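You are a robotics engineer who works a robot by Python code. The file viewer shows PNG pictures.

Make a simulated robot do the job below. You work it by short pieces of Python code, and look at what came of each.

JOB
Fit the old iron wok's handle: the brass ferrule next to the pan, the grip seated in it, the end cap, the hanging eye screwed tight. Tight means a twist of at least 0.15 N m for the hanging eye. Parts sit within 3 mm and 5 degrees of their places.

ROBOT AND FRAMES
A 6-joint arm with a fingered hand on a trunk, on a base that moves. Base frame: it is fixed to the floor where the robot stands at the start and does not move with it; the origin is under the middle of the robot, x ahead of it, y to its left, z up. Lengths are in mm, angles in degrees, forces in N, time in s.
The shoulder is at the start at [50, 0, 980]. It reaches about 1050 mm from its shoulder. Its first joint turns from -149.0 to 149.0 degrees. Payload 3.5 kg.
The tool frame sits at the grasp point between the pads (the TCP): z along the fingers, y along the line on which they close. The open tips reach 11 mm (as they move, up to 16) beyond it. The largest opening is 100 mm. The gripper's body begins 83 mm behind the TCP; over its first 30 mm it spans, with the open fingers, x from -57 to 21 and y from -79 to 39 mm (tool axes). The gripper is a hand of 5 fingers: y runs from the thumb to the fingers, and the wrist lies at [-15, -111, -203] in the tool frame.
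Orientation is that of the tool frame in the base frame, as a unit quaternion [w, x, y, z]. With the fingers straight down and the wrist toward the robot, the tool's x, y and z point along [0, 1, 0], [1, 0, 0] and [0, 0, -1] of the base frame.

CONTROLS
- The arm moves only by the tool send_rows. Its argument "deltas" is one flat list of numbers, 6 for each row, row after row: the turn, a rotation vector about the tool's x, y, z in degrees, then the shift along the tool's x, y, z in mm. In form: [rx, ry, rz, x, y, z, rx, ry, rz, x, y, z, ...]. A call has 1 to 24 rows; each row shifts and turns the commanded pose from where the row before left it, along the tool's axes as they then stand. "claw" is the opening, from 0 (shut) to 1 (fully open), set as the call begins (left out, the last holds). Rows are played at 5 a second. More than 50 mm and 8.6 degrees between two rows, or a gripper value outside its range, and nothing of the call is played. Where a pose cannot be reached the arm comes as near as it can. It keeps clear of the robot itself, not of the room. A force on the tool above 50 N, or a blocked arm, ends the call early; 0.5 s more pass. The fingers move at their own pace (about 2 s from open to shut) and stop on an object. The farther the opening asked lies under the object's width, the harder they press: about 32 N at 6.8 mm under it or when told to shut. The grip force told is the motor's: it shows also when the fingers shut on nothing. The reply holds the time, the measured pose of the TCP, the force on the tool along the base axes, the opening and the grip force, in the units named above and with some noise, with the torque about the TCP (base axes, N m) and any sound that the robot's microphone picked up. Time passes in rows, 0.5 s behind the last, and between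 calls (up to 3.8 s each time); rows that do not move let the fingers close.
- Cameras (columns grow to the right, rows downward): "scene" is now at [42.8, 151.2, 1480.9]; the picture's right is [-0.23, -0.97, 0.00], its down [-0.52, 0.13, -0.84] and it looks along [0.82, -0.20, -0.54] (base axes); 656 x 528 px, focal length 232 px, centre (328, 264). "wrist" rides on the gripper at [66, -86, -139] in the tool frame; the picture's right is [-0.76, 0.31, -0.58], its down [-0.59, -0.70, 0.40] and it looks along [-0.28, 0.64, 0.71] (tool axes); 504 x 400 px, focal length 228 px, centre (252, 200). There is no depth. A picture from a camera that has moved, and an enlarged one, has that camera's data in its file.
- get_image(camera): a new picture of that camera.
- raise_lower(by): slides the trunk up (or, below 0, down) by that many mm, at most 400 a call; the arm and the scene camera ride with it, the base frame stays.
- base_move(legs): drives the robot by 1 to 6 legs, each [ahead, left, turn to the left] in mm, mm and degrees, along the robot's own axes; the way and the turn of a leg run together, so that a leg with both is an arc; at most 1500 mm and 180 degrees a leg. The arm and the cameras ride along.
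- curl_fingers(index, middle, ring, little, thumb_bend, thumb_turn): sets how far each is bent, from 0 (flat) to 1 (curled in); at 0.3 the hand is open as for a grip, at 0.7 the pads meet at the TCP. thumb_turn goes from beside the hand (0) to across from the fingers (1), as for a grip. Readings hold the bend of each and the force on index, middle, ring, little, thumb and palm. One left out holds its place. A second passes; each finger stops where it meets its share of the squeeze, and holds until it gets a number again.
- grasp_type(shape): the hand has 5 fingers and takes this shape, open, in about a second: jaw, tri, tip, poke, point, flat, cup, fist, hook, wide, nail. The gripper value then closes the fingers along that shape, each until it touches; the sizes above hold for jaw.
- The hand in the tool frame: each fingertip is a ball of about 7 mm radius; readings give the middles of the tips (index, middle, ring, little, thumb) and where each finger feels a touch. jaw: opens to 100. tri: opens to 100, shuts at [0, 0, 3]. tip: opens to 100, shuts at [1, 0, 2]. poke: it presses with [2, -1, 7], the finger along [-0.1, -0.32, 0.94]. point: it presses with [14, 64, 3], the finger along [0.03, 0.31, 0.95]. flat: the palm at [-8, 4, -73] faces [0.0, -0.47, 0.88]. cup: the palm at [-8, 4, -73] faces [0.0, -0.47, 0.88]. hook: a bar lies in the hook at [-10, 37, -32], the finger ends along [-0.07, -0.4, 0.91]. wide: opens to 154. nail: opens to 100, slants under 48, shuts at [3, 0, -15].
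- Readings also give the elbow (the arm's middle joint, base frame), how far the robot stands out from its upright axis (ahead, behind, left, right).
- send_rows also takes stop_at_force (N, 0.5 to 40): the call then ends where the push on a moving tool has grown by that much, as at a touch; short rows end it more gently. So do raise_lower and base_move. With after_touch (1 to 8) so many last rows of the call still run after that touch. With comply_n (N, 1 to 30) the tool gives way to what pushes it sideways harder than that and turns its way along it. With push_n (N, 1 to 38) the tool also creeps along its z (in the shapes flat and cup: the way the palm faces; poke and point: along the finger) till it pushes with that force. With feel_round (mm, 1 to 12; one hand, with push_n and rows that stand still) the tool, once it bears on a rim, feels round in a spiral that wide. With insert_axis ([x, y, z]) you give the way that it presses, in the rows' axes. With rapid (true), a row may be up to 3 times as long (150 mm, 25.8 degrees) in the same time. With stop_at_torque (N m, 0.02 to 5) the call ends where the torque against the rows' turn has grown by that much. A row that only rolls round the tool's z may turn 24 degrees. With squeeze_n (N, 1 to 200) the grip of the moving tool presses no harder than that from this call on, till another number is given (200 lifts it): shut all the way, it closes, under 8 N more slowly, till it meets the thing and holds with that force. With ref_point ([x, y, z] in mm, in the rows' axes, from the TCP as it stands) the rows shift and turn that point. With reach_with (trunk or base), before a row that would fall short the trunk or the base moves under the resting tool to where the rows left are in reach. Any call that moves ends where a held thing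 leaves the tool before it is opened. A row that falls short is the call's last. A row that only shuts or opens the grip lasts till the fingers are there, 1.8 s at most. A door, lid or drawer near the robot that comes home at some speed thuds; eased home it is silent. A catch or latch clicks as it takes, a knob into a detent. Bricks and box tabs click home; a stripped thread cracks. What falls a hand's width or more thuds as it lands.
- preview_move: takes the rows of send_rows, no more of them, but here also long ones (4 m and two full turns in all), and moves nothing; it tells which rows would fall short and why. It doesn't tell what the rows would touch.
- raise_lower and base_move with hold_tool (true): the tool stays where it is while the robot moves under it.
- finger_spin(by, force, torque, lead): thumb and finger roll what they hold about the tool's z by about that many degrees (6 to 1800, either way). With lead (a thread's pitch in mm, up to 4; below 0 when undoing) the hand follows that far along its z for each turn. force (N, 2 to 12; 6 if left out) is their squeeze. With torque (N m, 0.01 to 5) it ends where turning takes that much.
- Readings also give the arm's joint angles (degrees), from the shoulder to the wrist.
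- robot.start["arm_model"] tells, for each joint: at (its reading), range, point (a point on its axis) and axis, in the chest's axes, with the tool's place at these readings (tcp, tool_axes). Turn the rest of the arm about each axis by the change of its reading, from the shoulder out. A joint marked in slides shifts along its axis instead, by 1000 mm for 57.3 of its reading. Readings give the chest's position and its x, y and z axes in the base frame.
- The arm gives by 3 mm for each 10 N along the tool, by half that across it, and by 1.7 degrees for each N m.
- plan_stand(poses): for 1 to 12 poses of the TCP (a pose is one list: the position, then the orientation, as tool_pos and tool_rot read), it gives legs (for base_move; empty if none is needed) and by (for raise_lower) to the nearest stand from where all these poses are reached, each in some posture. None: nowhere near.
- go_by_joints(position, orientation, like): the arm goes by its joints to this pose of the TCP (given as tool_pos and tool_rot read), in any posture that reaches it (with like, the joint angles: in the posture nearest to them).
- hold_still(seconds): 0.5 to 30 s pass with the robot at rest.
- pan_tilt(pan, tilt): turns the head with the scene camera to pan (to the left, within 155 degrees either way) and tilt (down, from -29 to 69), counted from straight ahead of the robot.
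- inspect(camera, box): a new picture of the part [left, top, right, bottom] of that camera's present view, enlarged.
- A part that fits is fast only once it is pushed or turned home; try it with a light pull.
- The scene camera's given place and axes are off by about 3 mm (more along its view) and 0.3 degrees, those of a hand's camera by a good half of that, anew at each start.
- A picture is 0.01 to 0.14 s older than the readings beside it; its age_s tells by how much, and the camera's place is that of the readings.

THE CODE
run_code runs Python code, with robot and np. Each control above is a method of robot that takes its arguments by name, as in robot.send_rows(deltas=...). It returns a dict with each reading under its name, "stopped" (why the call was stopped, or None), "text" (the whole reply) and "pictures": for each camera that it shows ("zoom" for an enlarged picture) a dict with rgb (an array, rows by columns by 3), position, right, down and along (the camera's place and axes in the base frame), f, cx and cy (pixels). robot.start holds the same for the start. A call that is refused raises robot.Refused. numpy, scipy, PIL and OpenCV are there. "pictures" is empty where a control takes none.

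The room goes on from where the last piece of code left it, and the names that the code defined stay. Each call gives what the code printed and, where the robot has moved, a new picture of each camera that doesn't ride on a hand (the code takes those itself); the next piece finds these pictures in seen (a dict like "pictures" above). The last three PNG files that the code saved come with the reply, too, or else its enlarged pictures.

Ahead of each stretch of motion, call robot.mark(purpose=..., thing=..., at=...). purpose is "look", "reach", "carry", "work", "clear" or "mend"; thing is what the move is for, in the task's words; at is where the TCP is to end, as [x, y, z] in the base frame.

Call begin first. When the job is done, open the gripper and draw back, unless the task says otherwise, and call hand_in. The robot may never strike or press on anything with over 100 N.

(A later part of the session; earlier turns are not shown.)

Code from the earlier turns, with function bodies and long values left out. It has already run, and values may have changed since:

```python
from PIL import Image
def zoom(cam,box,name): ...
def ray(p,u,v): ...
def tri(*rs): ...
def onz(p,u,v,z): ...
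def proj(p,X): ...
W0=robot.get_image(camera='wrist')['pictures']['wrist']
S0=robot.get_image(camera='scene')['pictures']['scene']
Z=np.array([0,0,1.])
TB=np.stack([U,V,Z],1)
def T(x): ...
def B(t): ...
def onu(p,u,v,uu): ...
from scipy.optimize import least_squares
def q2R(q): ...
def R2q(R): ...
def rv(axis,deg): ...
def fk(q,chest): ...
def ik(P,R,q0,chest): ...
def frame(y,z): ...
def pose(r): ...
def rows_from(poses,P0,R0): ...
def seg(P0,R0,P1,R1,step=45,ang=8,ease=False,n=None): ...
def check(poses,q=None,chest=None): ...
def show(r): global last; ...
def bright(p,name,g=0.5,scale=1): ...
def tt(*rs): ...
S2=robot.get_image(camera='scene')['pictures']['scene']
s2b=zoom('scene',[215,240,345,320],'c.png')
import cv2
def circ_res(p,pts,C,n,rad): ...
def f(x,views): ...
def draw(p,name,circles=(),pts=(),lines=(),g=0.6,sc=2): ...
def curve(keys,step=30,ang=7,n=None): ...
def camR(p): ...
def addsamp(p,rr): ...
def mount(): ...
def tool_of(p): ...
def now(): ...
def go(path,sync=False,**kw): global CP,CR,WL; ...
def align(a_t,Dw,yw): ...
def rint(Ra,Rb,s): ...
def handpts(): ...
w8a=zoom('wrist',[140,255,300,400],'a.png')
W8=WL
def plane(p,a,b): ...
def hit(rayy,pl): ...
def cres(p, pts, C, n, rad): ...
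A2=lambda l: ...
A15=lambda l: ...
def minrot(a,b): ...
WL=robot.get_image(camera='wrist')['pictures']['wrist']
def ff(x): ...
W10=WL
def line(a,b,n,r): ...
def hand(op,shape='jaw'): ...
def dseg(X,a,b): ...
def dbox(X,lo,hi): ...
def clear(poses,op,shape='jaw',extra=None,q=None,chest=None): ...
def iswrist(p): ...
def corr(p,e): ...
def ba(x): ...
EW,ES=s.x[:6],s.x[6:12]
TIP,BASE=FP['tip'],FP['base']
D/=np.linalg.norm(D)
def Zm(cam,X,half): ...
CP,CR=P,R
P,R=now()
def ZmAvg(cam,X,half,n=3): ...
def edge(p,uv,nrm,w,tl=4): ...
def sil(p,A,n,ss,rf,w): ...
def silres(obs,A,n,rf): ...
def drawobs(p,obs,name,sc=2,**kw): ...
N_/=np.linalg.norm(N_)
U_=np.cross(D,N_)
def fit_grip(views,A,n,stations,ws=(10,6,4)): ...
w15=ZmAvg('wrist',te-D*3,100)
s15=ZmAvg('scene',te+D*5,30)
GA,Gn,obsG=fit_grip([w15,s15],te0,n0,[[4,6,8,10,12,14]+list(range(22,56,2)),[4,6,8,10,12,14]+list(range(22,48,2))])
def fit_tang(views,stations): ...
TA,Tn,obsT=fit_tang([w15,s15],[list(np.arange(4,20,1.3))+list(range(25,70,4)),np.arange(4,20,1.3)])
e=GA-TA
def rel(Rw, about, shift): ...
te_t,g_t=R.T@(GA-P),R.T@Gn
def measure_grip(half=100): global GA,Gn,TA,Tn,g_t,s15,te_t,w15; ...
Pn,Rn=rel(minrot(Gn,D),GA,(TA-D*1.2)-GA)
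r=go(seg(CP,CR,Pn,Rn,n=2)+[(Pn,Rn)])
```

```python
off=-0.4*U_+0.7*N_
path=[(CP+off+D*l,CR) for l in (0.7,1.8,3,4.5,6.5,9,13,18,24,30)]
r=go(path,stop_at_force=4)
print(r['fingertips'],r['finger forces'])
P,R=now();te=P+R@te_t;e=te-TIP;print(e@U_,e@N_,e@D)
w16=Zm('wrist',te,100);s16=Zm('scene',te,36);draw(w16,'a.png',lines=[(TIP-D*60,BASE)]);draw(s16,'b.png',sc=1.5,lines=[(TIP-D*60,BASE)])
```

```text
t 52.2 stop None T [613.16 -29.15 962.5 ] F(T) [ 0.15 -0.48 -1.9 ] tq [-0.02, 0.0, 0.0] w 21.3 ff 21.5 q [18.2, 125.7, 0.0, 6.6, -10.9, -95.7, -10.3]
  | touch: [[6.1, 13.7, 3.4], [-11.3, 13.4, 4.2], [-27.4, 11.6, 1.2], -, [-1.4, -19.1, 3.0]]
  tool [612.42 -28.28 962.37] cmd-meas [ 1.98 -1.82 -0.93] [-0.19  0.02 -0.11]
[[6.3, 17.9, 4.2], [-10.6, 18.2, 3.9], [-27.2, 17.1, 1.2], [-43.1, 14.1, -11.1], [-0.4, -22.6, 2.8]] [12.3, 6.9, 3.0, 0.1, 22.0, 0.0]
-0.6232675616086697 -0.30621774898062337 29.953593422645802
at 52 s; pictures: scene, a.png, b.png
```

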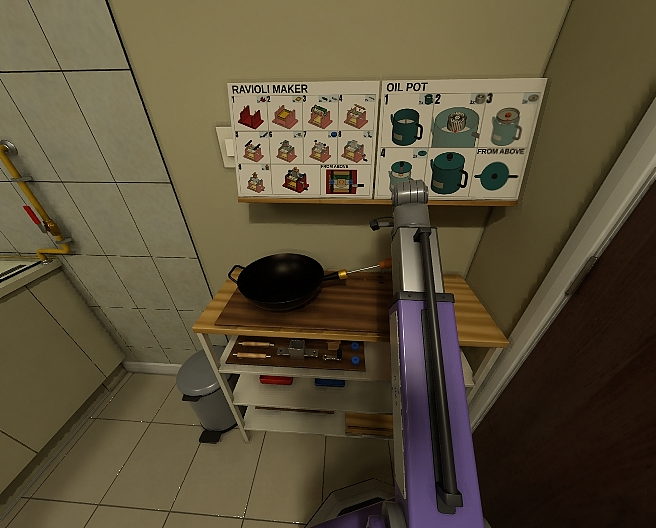

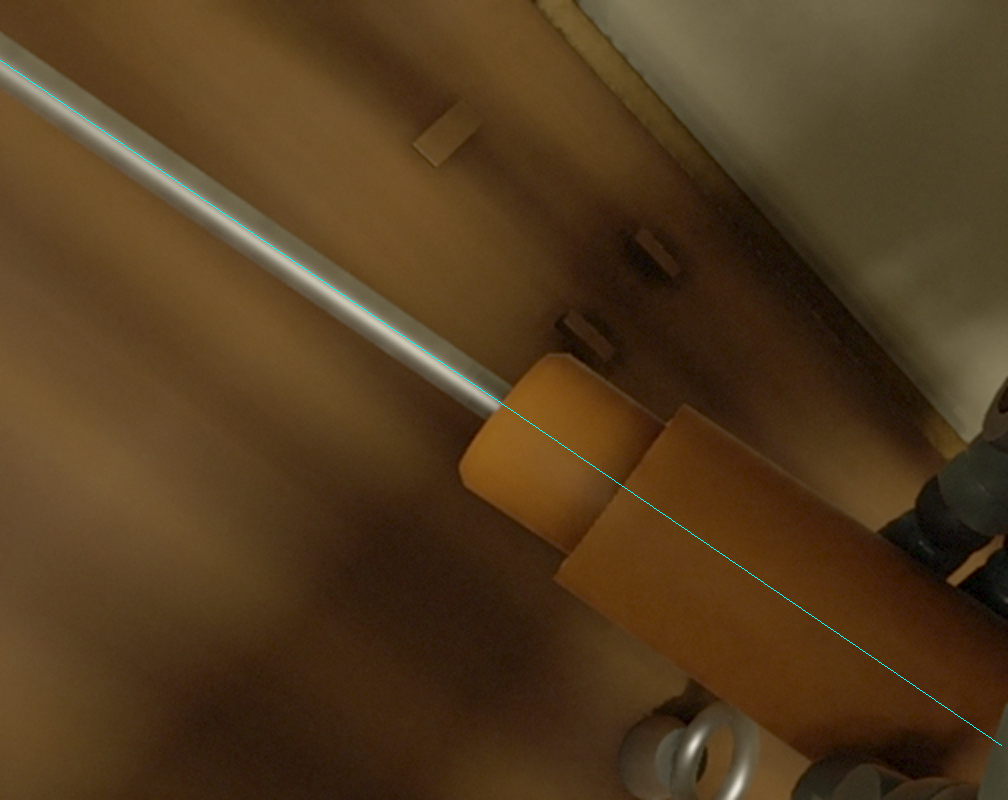

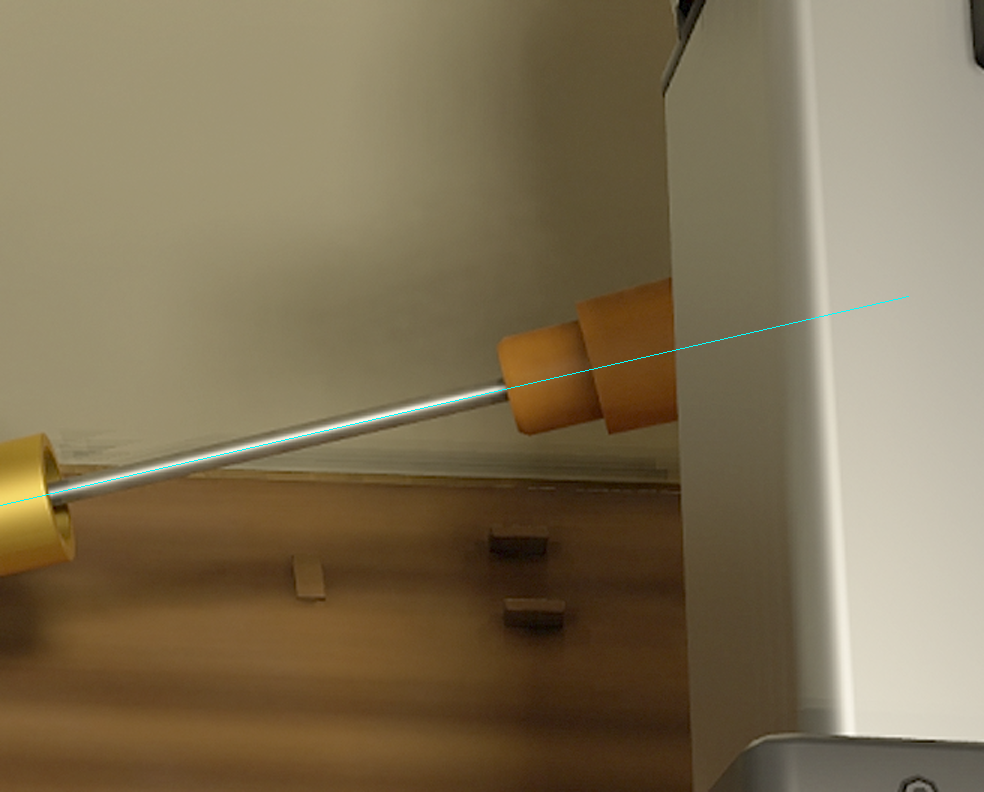

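```python
path=[(CP+D*l,CR) for l in np.linspace(10,102,11)]
r=go(path,stop_at_force=5)
print(r['fingertips'],r['finger forces'])
P,R=now();te=P+R@te_t;e=te-TIP;print(e@U_,e@N_,e@D)
w17=Zm('wrist',te,100);s17=Zm('scene',te,36);draw(w17,'a.png',lines=[(TIP-D*60,BASE)]);draw(s17,'b.png',sc=1.5,lines=[(TIP-D*60,BASE)]);bright(WL,'c.png',.45,2)
```

```text
t 56.7 stop None T [613.3   66.31 930.4 ] F(T) [ 0.42 -1.02 -1.  ] tq [0.0, -0.03, 0.0] w 21.3 ff 21.9 q [6.8, 122.7, 0.0, 5.9, -16.3, -94.9, -0.5]
  | touch: [[5.9, 14.1, 4.7], [-11.2, 14.3, 4.4], [-26.9, 13.0, 0.2], -, [-0.9, -19.3, 2.2]]
  tool [613.59  68.02 928.68] cmd-meas [ 0.6  -1.06  1.4 ] [-0.07  0.02 -0.07]
[[6.3, 17.9, 4.2], [-10.6, 18.2, 3.9], [-26.4, 17.1, 0.0], [-43.1, 14.1, -11.1], [-0.4, -22.6, 2.8]] [12.0, 7.2, 4.0, 0.0, 21.8, 0.0]
0.7250776060230679 -2.7459536820526984 131.9453713395173
at 57 s; pictures: scene, a.png, b.png, c.png
```

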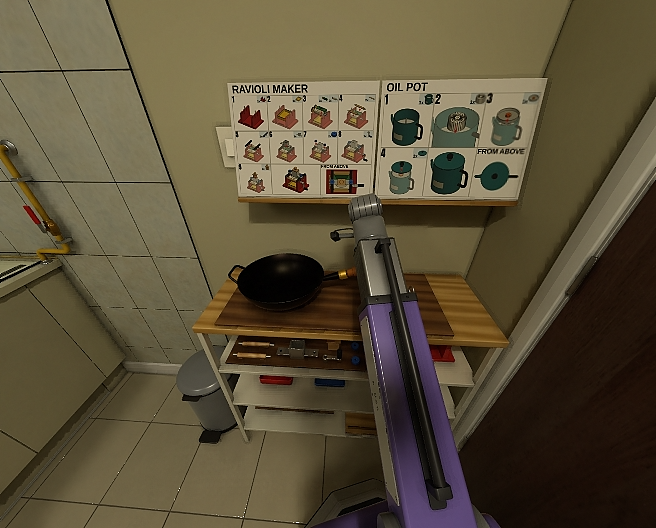

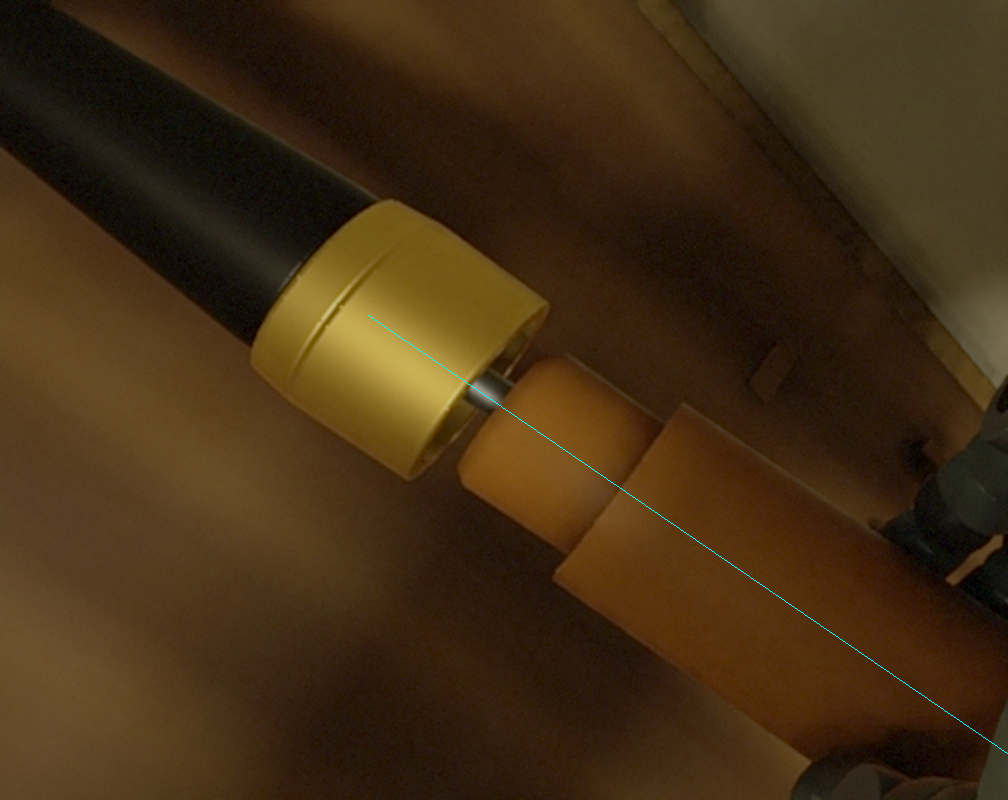

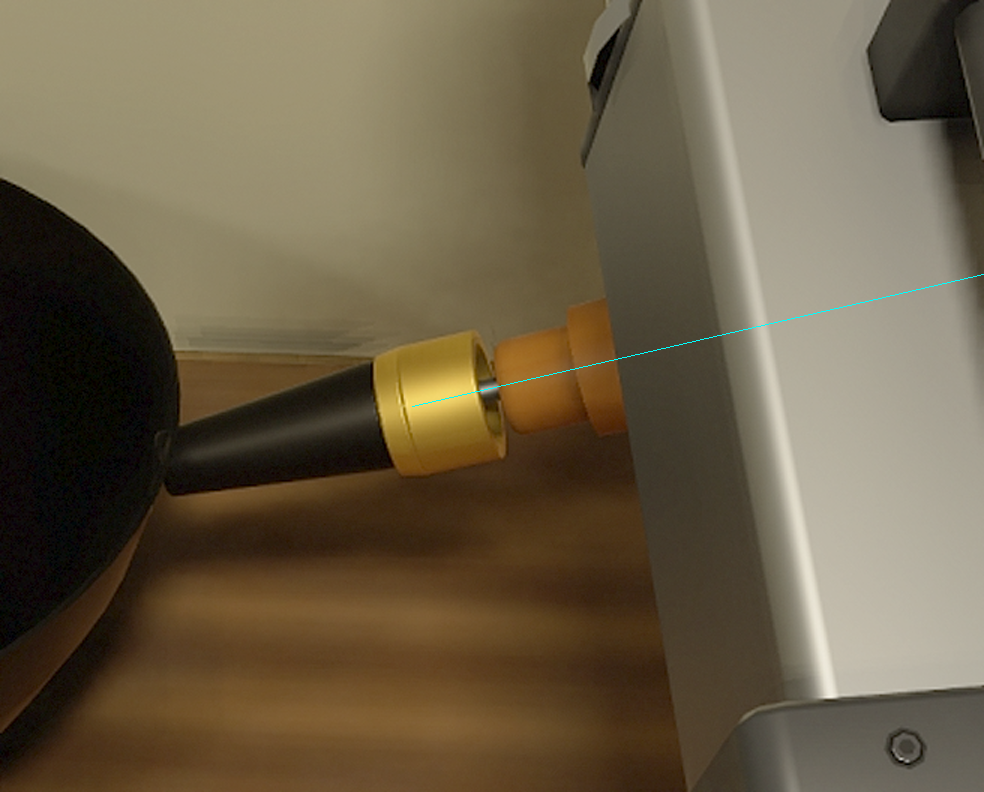

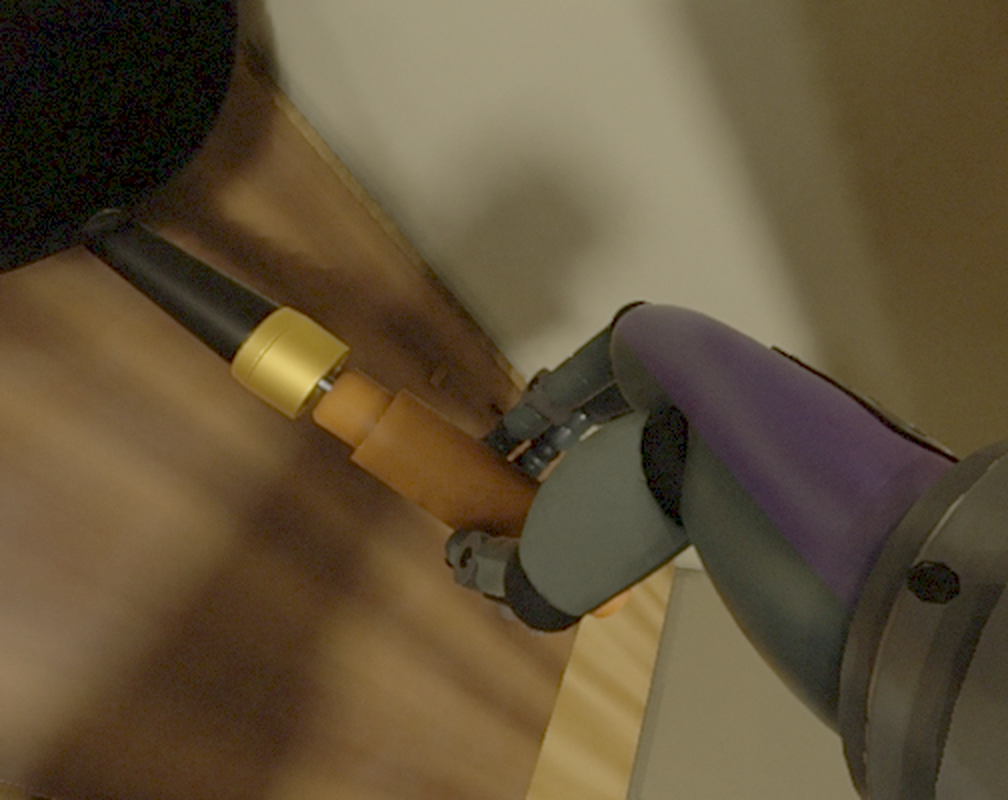

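```python
robot.mark(purpose='work',thing='grip',at=list(CP+D*23))
path=[(CP+D*l,CR) for l in (3,5.5,8,11,14,17,20,22,24,26,28)]
r=go(path,stop_at_force=7)
print(r['fingertips'],r['finger forces'])
P,R=now();te=P+R@te_t;e=te-TIP;print(e@U_,e@N_,e@D)
w18=Zm('wrist',te-D*10,70);s18=Zm('scene',te,30);draw(w18,'a.png',lines=[(TIP-D*60,BASE)]);draw(s18,'b.png',sc=1.5,lines=[(TIP-D*60,BASE)])
```

```text
t 59.6 stop stopped in row 11: the force on the tool changed by as much as was asked; the commanded pose now lies on the row's line, as far along as the tool got T [612.48  90.75 923.2 ] F(T) [ 0.49 -1.94  0.5 ] tq [0.02, -0.05, 0.0] w 21.4 ff 21.9 q [4.1, 121.8, 0.0, 5.9, -17.8, -94.8, 2.2]
  | touch: [[5.5, 13.1, 3.9], [-11.8, 12.3, 4.1], [-26.8, 12.9, 0.4], -, [-1.0, -18.9, 2.6]]
  | stopped in row 11: the force on the tool changed by as much as was asked; the commanded pose now lies on the row's line, as far along as the tool got
  tool [613.22  90.25 922.58] cmd-meas [0. 0. 0.] [0. 0. 0.]
[[5.5, 18.0, 4.5], [-10.6, 18.2, 3.9], [-26.4, 17.1, 0.0], [-43.1, 14.1, -11.1], [-1.1, -24.3, 3.0]] [11.8, 6.1, 3.3, 0.1, 20.5, 0.0]
0.6441261463129656 -1.7877047861575295 154.97685658597422
at 60 s; pictures: scene, a.png, b.png
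```

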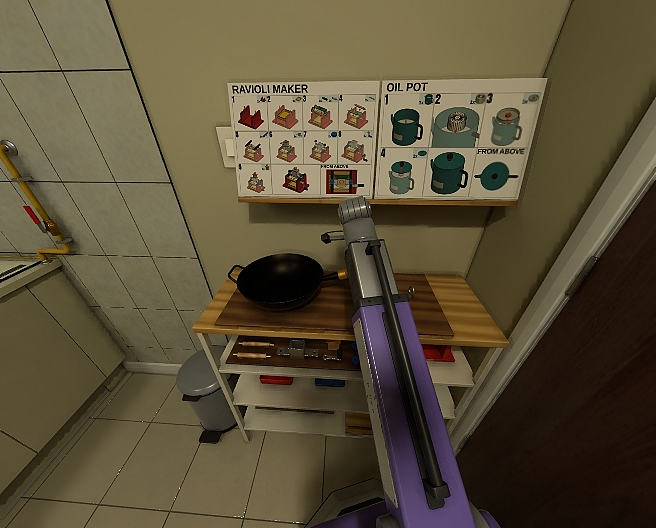

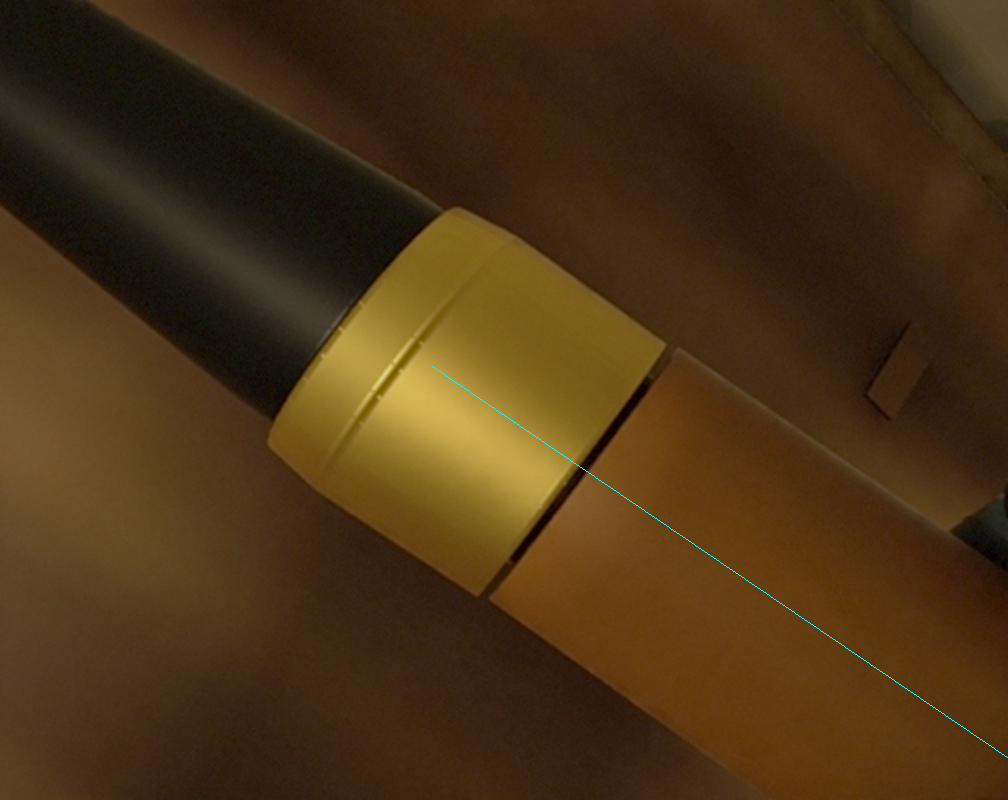

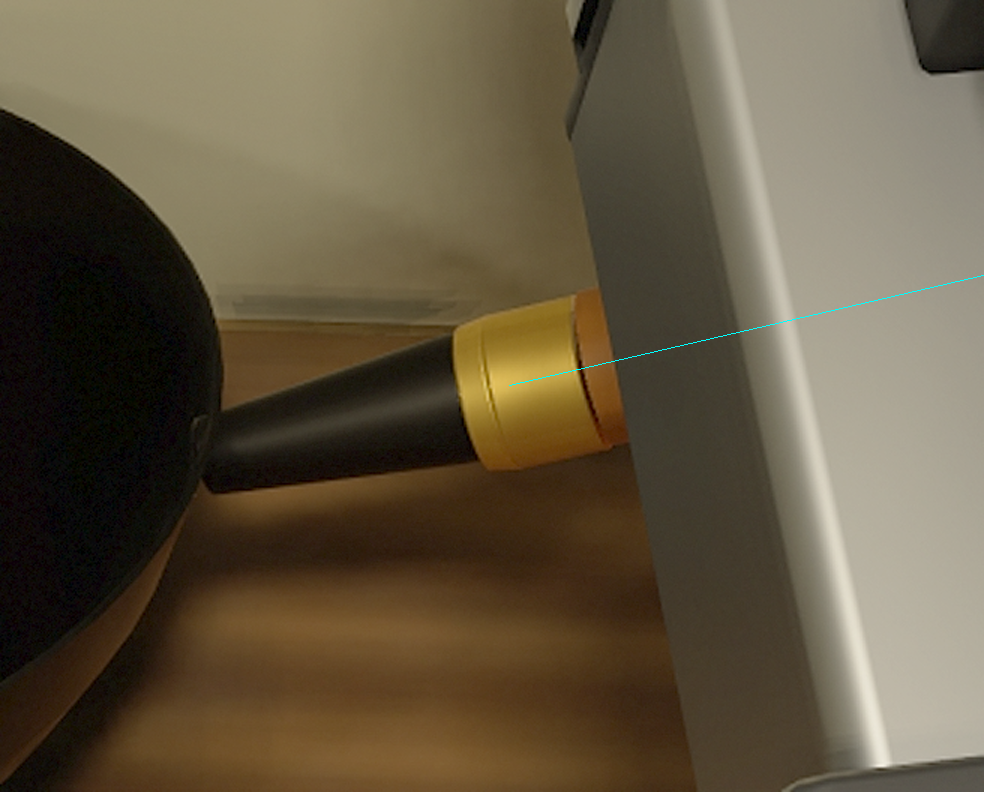

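```python
s19=zoom('scene',[215,240,345,320],'a.png')
def shift(pa,pb,box):
    l,t,r_,b_=box;A=(pa['rgb'][t:b_,l:r_].mean(2)/255.)**.5;Bm=(pb['rgb'][t:b_,l:r_].mean(2)/255.)**.5
    M=np.eye(2,3,dtype=np.float32);_,M=cv2.findTransformECC(A.astype('f4'),Bm.astype('f4'),M,cv2.MOTION_TRANSLATION,(3,200,1e-6),None,5);return M[:,2]
print('table corner',shift(s2b,s19,(0,400,120,520)),'wok handle',shift(s2b,s19,(50,175,100,262)),'wok rim',shift(s2b,s19,(430,120,570,215)),'mm/px',700/s19['f'])
ov=np.stack([(s2b['rgb'].mean(2)/255)**.5,(s19['rgb'].mean(2)/255)**.5,(s19['rgb'].mean(2)/255)**.5],2)
Image.fromarray((ov*255).astype('uint8')).resize((984,792)).save('a.png')
```

```text
table corner [0.49 0.59] wok handle [-1.66  0.14] wok rim [-2.13  0.54] mm/px 0.596862210095498
at 60 s; pictures: a.png
```

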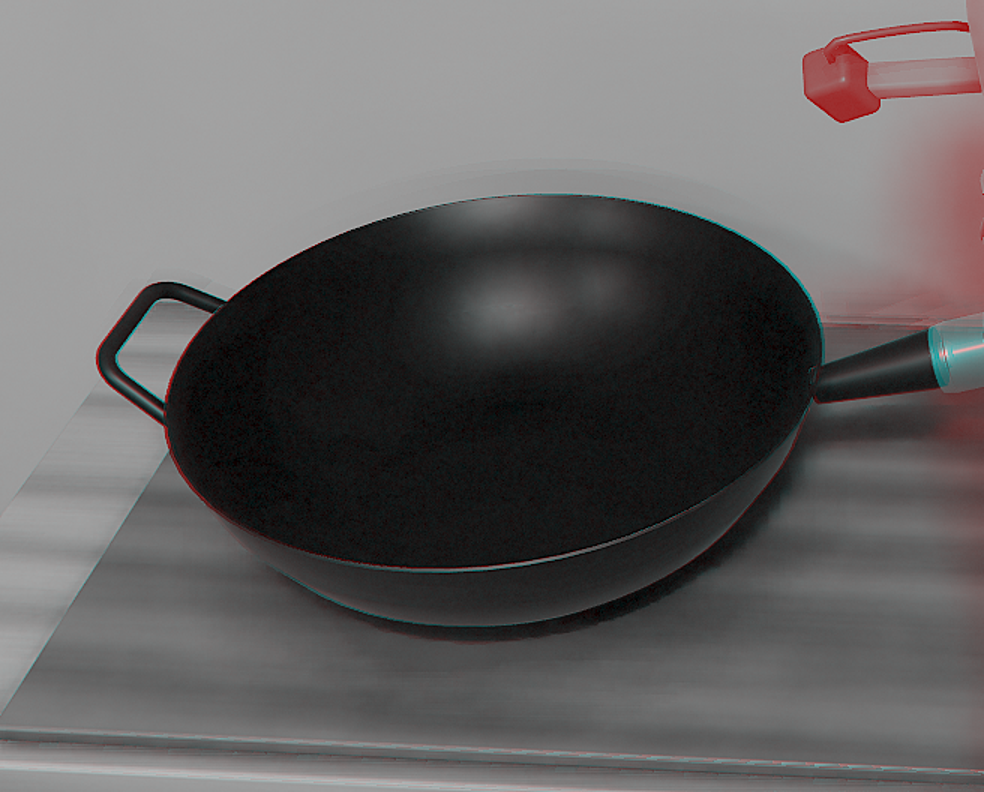

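```python
q1=zoom('scene',[0,330,250,528],'a.png');bright(q1,'a.png',.6,1.5)
q2=zoom('scene',[200,400,400,528],'b.png');bright(q2,'b.png',.6,1.5)
q3=zoom('scene',[390,250,540,400],'c.png');bright(q3,'c.png',.6,1.5)
```

```text
at 60 s; pictures: a.png, b.png, c.png
```

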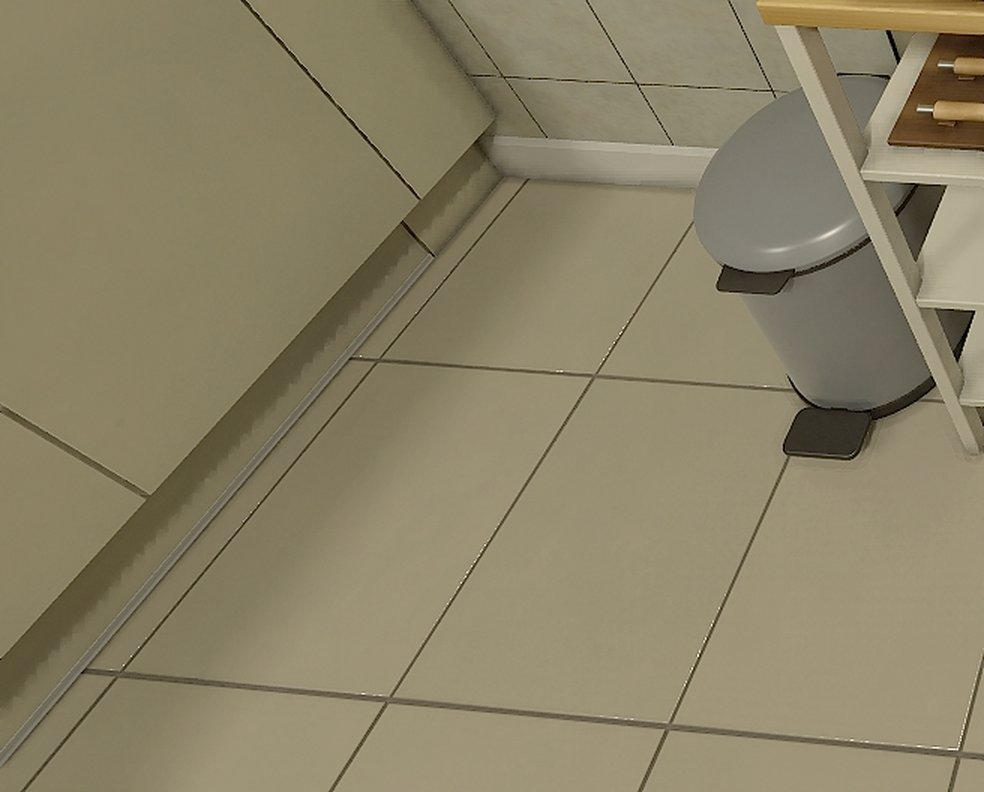

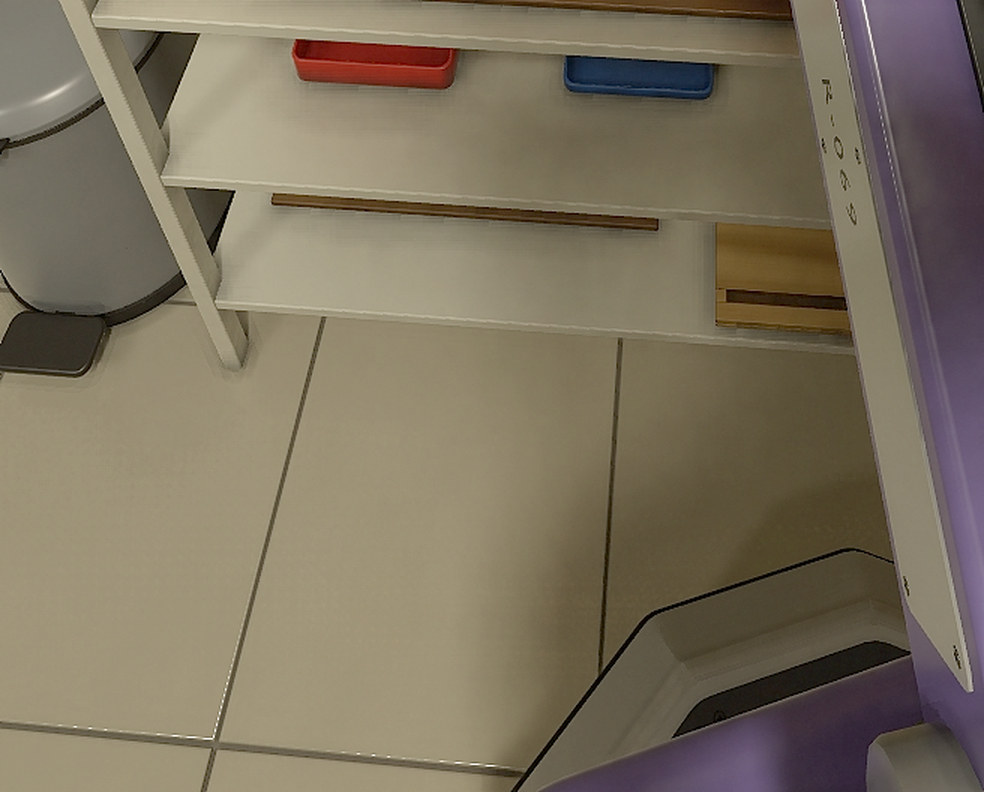

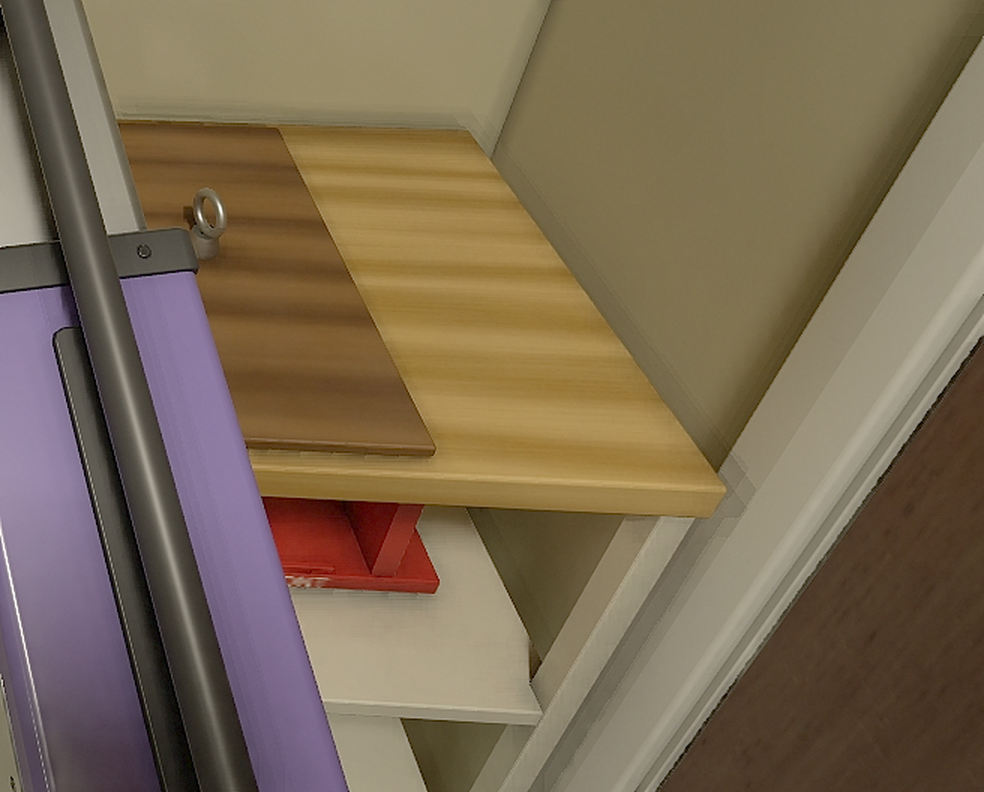

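```python
q1=zoom('scene',[370,70,555,215],'a.png');bright(q1,'a.png',.8,1.5)
q2=zoom('scene',[220,70,385,215],'b.png');bright(q2,'b.png',.8,1.5)
q3=Zm('scene',B([617,-81,835]),18);bright(q3,'c.png',.5,1.5)
```

```text
at 60 s; pictures: a.png, b.png, c.png
```

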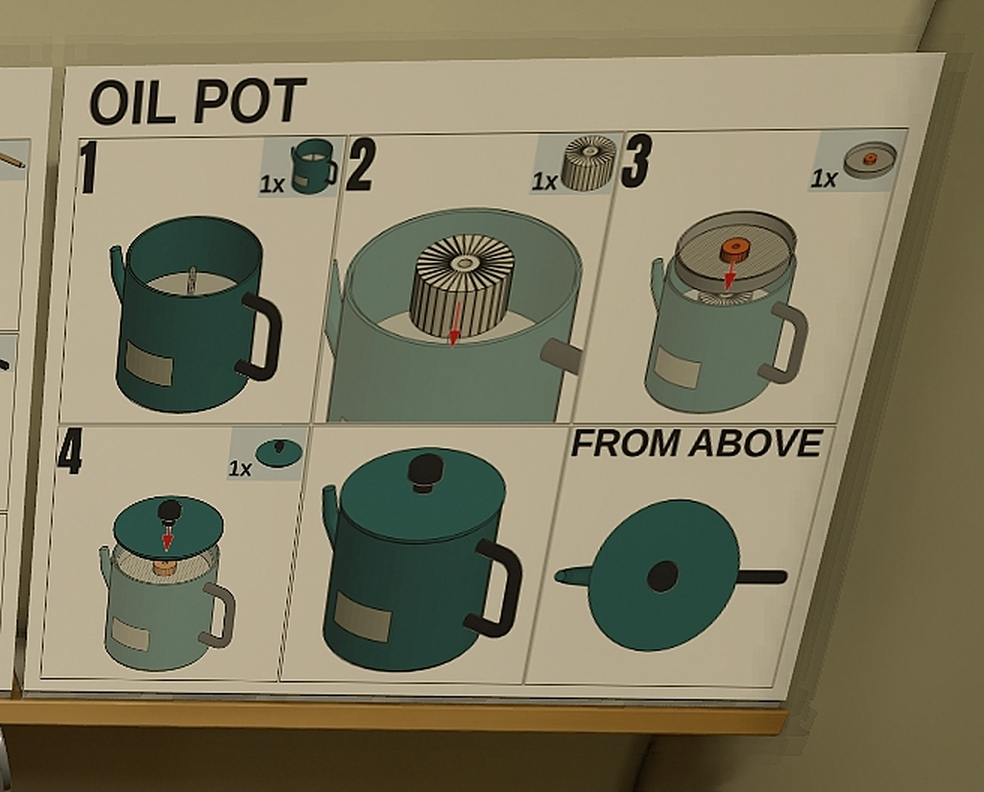

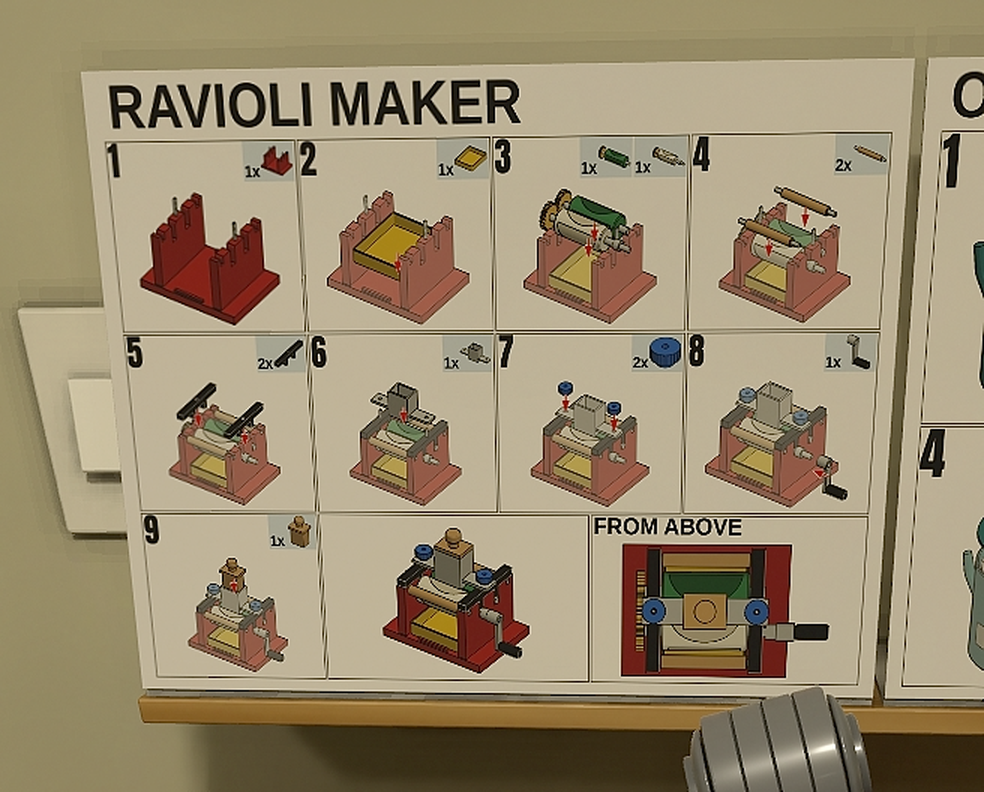

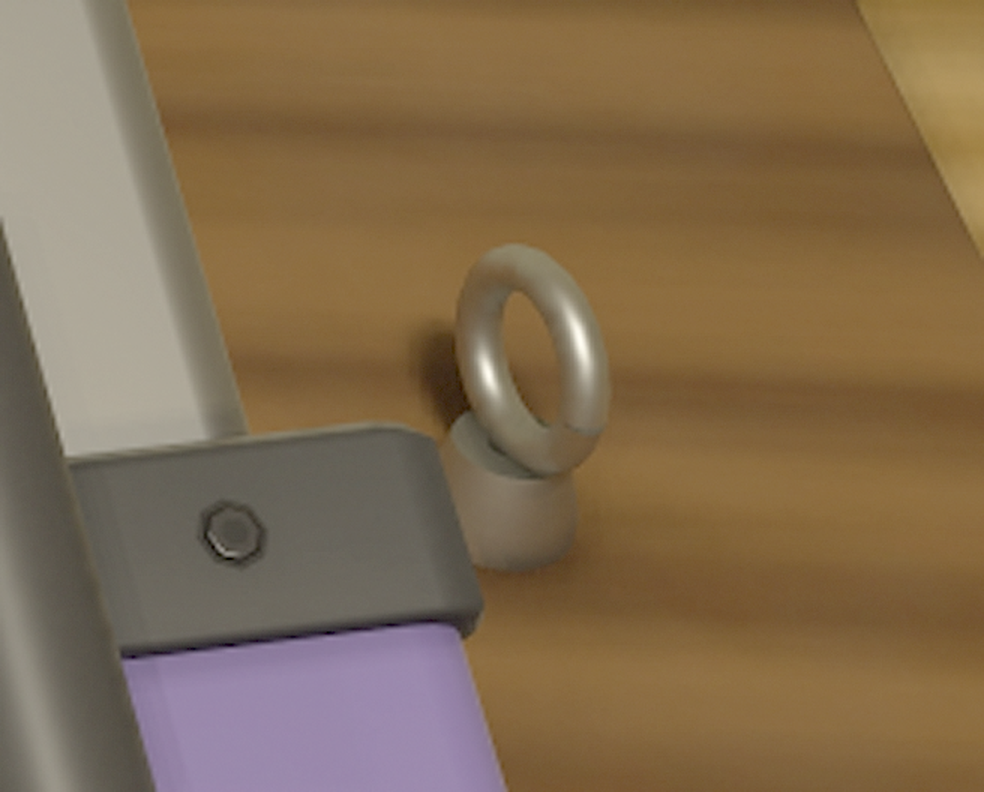

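```python
rim=np.array([(168,420),(230,298),(400,213),(550,194),(720,228),(820,320),(800,415),(700,505),(560,555),(430,569),(280,547),(190,475)])/1.5
p_=corr(s2b,ES)
rim8=np.array([(130,495),(200,402),(310,383),(560,435),(760,545),(880,670),(910,770)])/2
s=least_squares(lambda x:np.r_[cres(p_,rim,B(x[:3]),Z,x[3]),cres(corr(w8a,EW),rim8,B(x[:3]),Z,x[3])],[611,355,890,150]);WK=s.x;print(WK,np.abs(s.fun).max())
def inwok(X):
    h=np.clip((X[...,2]-808)/(WK[2]-808),0,1); rr=70+(WK[3]-70)*np.sqrt(1-(1-h)**1.7)
    return (np.hypot(X[...,0]-WK[0],X[...,1]-WK[1])<rr)&(X[...,2]<WK[2])
uu,vv=np.meshgrid(np.arange(455,778,3.),np.arange(150,597,3.),indexing='ij');G=np.stack([uu,vv,np.full_like(uu,813)],-1)
seenm=np.zeros(uu.shape,int)
for j,p in enumerate((S0,S2,W0,W8,W10,WL)):
    c_=T(p['position']);vis=np.ones(uu.shape,bool)
    for t in np.linspace(0,.5,120): vis&=~inwok(G+(c_-G)*t)
    X=G@TB.T-p['position'];zz=X@p['along'];u_=p['cx']+p['f']*(X@p['right'])/zz;v_=p['cy']+p['f']*(X@p['down'])/zz
    vis&=(zz>0)&(u_>0)&(v_>0)&(u_<p['rgb'].shape[1])&(v_<p['rgb'].shape[0])
    if p is W0: vis&=~((u_>255)&(u_<345)&(v_<330))
    seenm+=vis
im=np.zeros(uu.shape+(3,),'uint8');im[seenm>0]=(200,200,200);im[seenm==0]=(255,0,0);im[inwok(G)]=(0,0,0)
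im[np.abs(np.hypot(uu-WK[0],vv-WK[1])-WK[3])<1.6]=(0,0,255)
Image.fromarray(im[::-1,::-1]).resize((im.shape[1]*5,im.shape[0]*5),0).save('a.png')
hid=(seenm==0)&~inwok(G);print(uu[hid].min(),uu[hid].max(),vv[hid].min(),vv[hid].max())
q=zoom('wrist',[0,0,200,160],'b.png');bright(q,'b.png',.35,2)
bright(W0,'c.png',.4,2)
```

```text
[612.9  350.75 890.05 139.7 ] 1.4122364477951608
518.0 776.0 258.0 477.0
at 60 s; pictures: a.png, b.png, c.png
```

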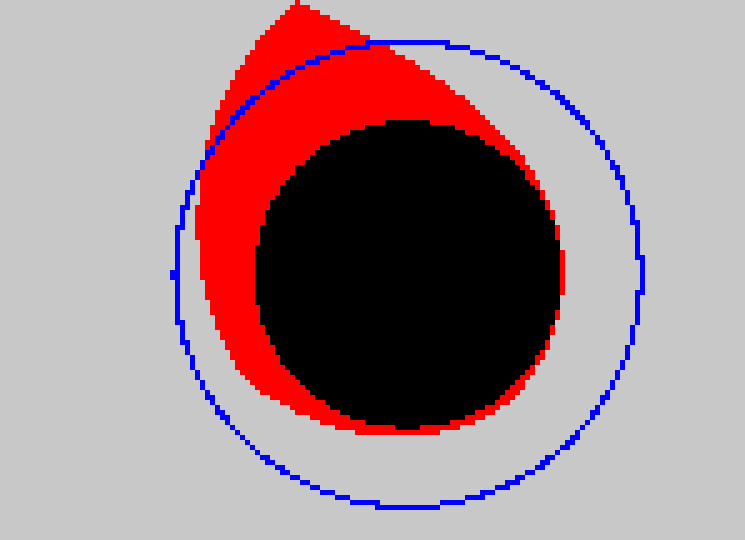

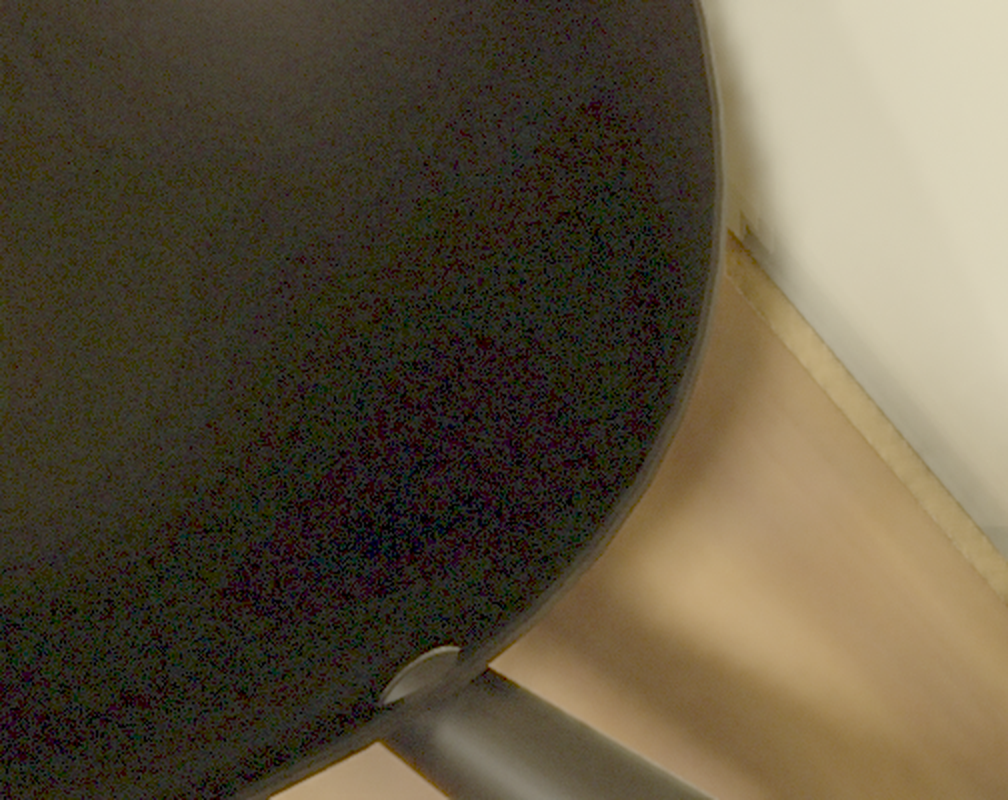

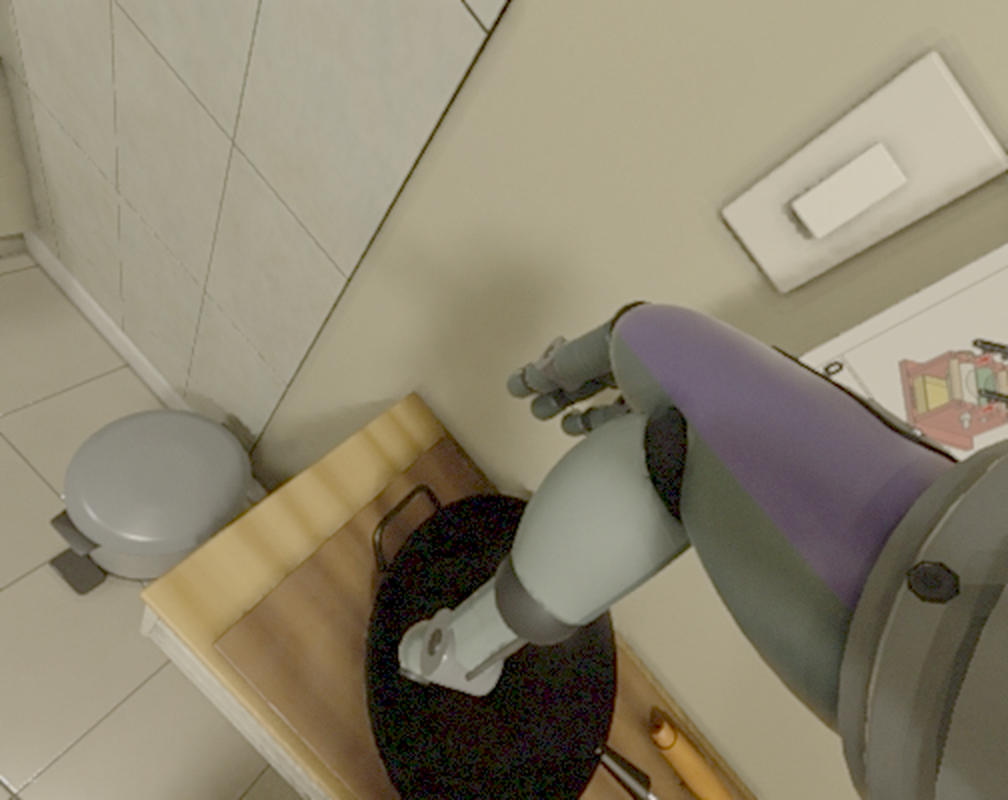

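```python
robot.mark(purpose='look',thing='end cap',at=list(now()[0]))
r=show(robot.pan_tilt(pan=75,tilt=30))
S20=robot.get_image(camera='scene')['pictures']['scene'];bright(S20,'a.png',.7,1.6)
```

```text
t 61.6 stop None T [612.39  90.72 923.2 ] F(T) [ 0.49 -1.94  0.  ] tq [0.01, 0.02, 0.03] w 21.4 ff 22.3 q [4.1, 121.8, 0.0, 5.9, -17.8, -94.8, 2.1]
  | touch: [[6.2, 13.6, 3.5], [-11.8, 13.1, 4.2], [-27.2, 12.7, -0.1], -, [-1.8, -18.8, 2.7]]
at 62 s; pictures: scene, a.png
```

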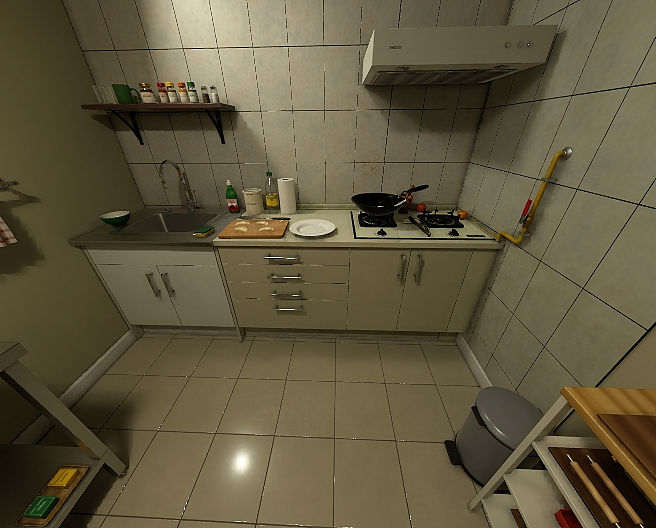

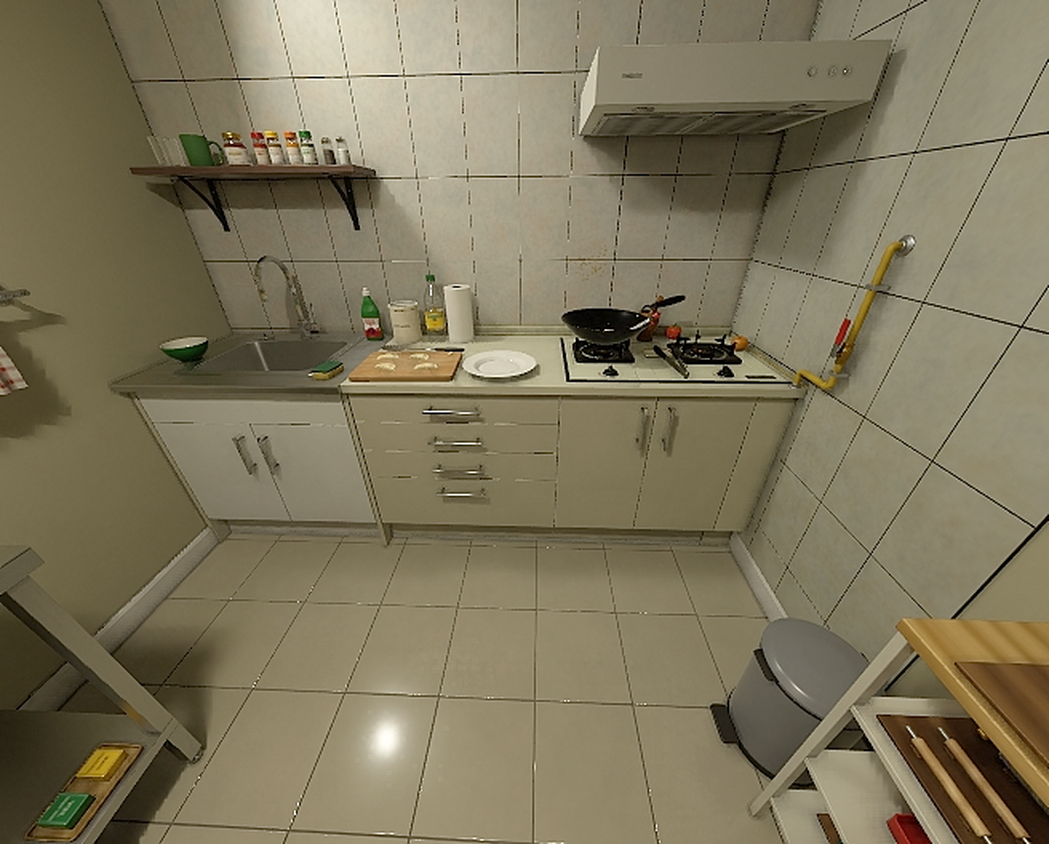

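```python
q1=zoom('scene',[200,160,360,260],'a.png');bright(q1,'a.png',.7,1.5)
q2=zoom('scene',[340,165,510,260],'b.png');bright(q2,'b.png',.7,1.5)
q20=zoom('scene',[60,160,230,270],'x.png')
r=show(robot.pan_tilt(pan=152,tilt=32))
S21=robot.get_image(camera='scene')['pictures']['scene'];bright(S21,'c.png',.7,1.6)
```

```text
t 63.5 stop None T [612.39  90.72 923.2 ] F(T) [ 0.64 -2.42  0.3 ] tq [0.0, 0.02, 0.02] w 21.4 ff 21.8 q [4.1, 121.8, 0.0, 5.9, -17.7, -94.8, 2.1]
  | touch: [[6.4, 13.3, 4.6], [-10.8, 13.6, 4.3], [-27.3, 11.7, -0.2], -, [0.3, -18.8, 2.8]]
at 64 s; pictures: scene, b.png, x.png, c.png
```

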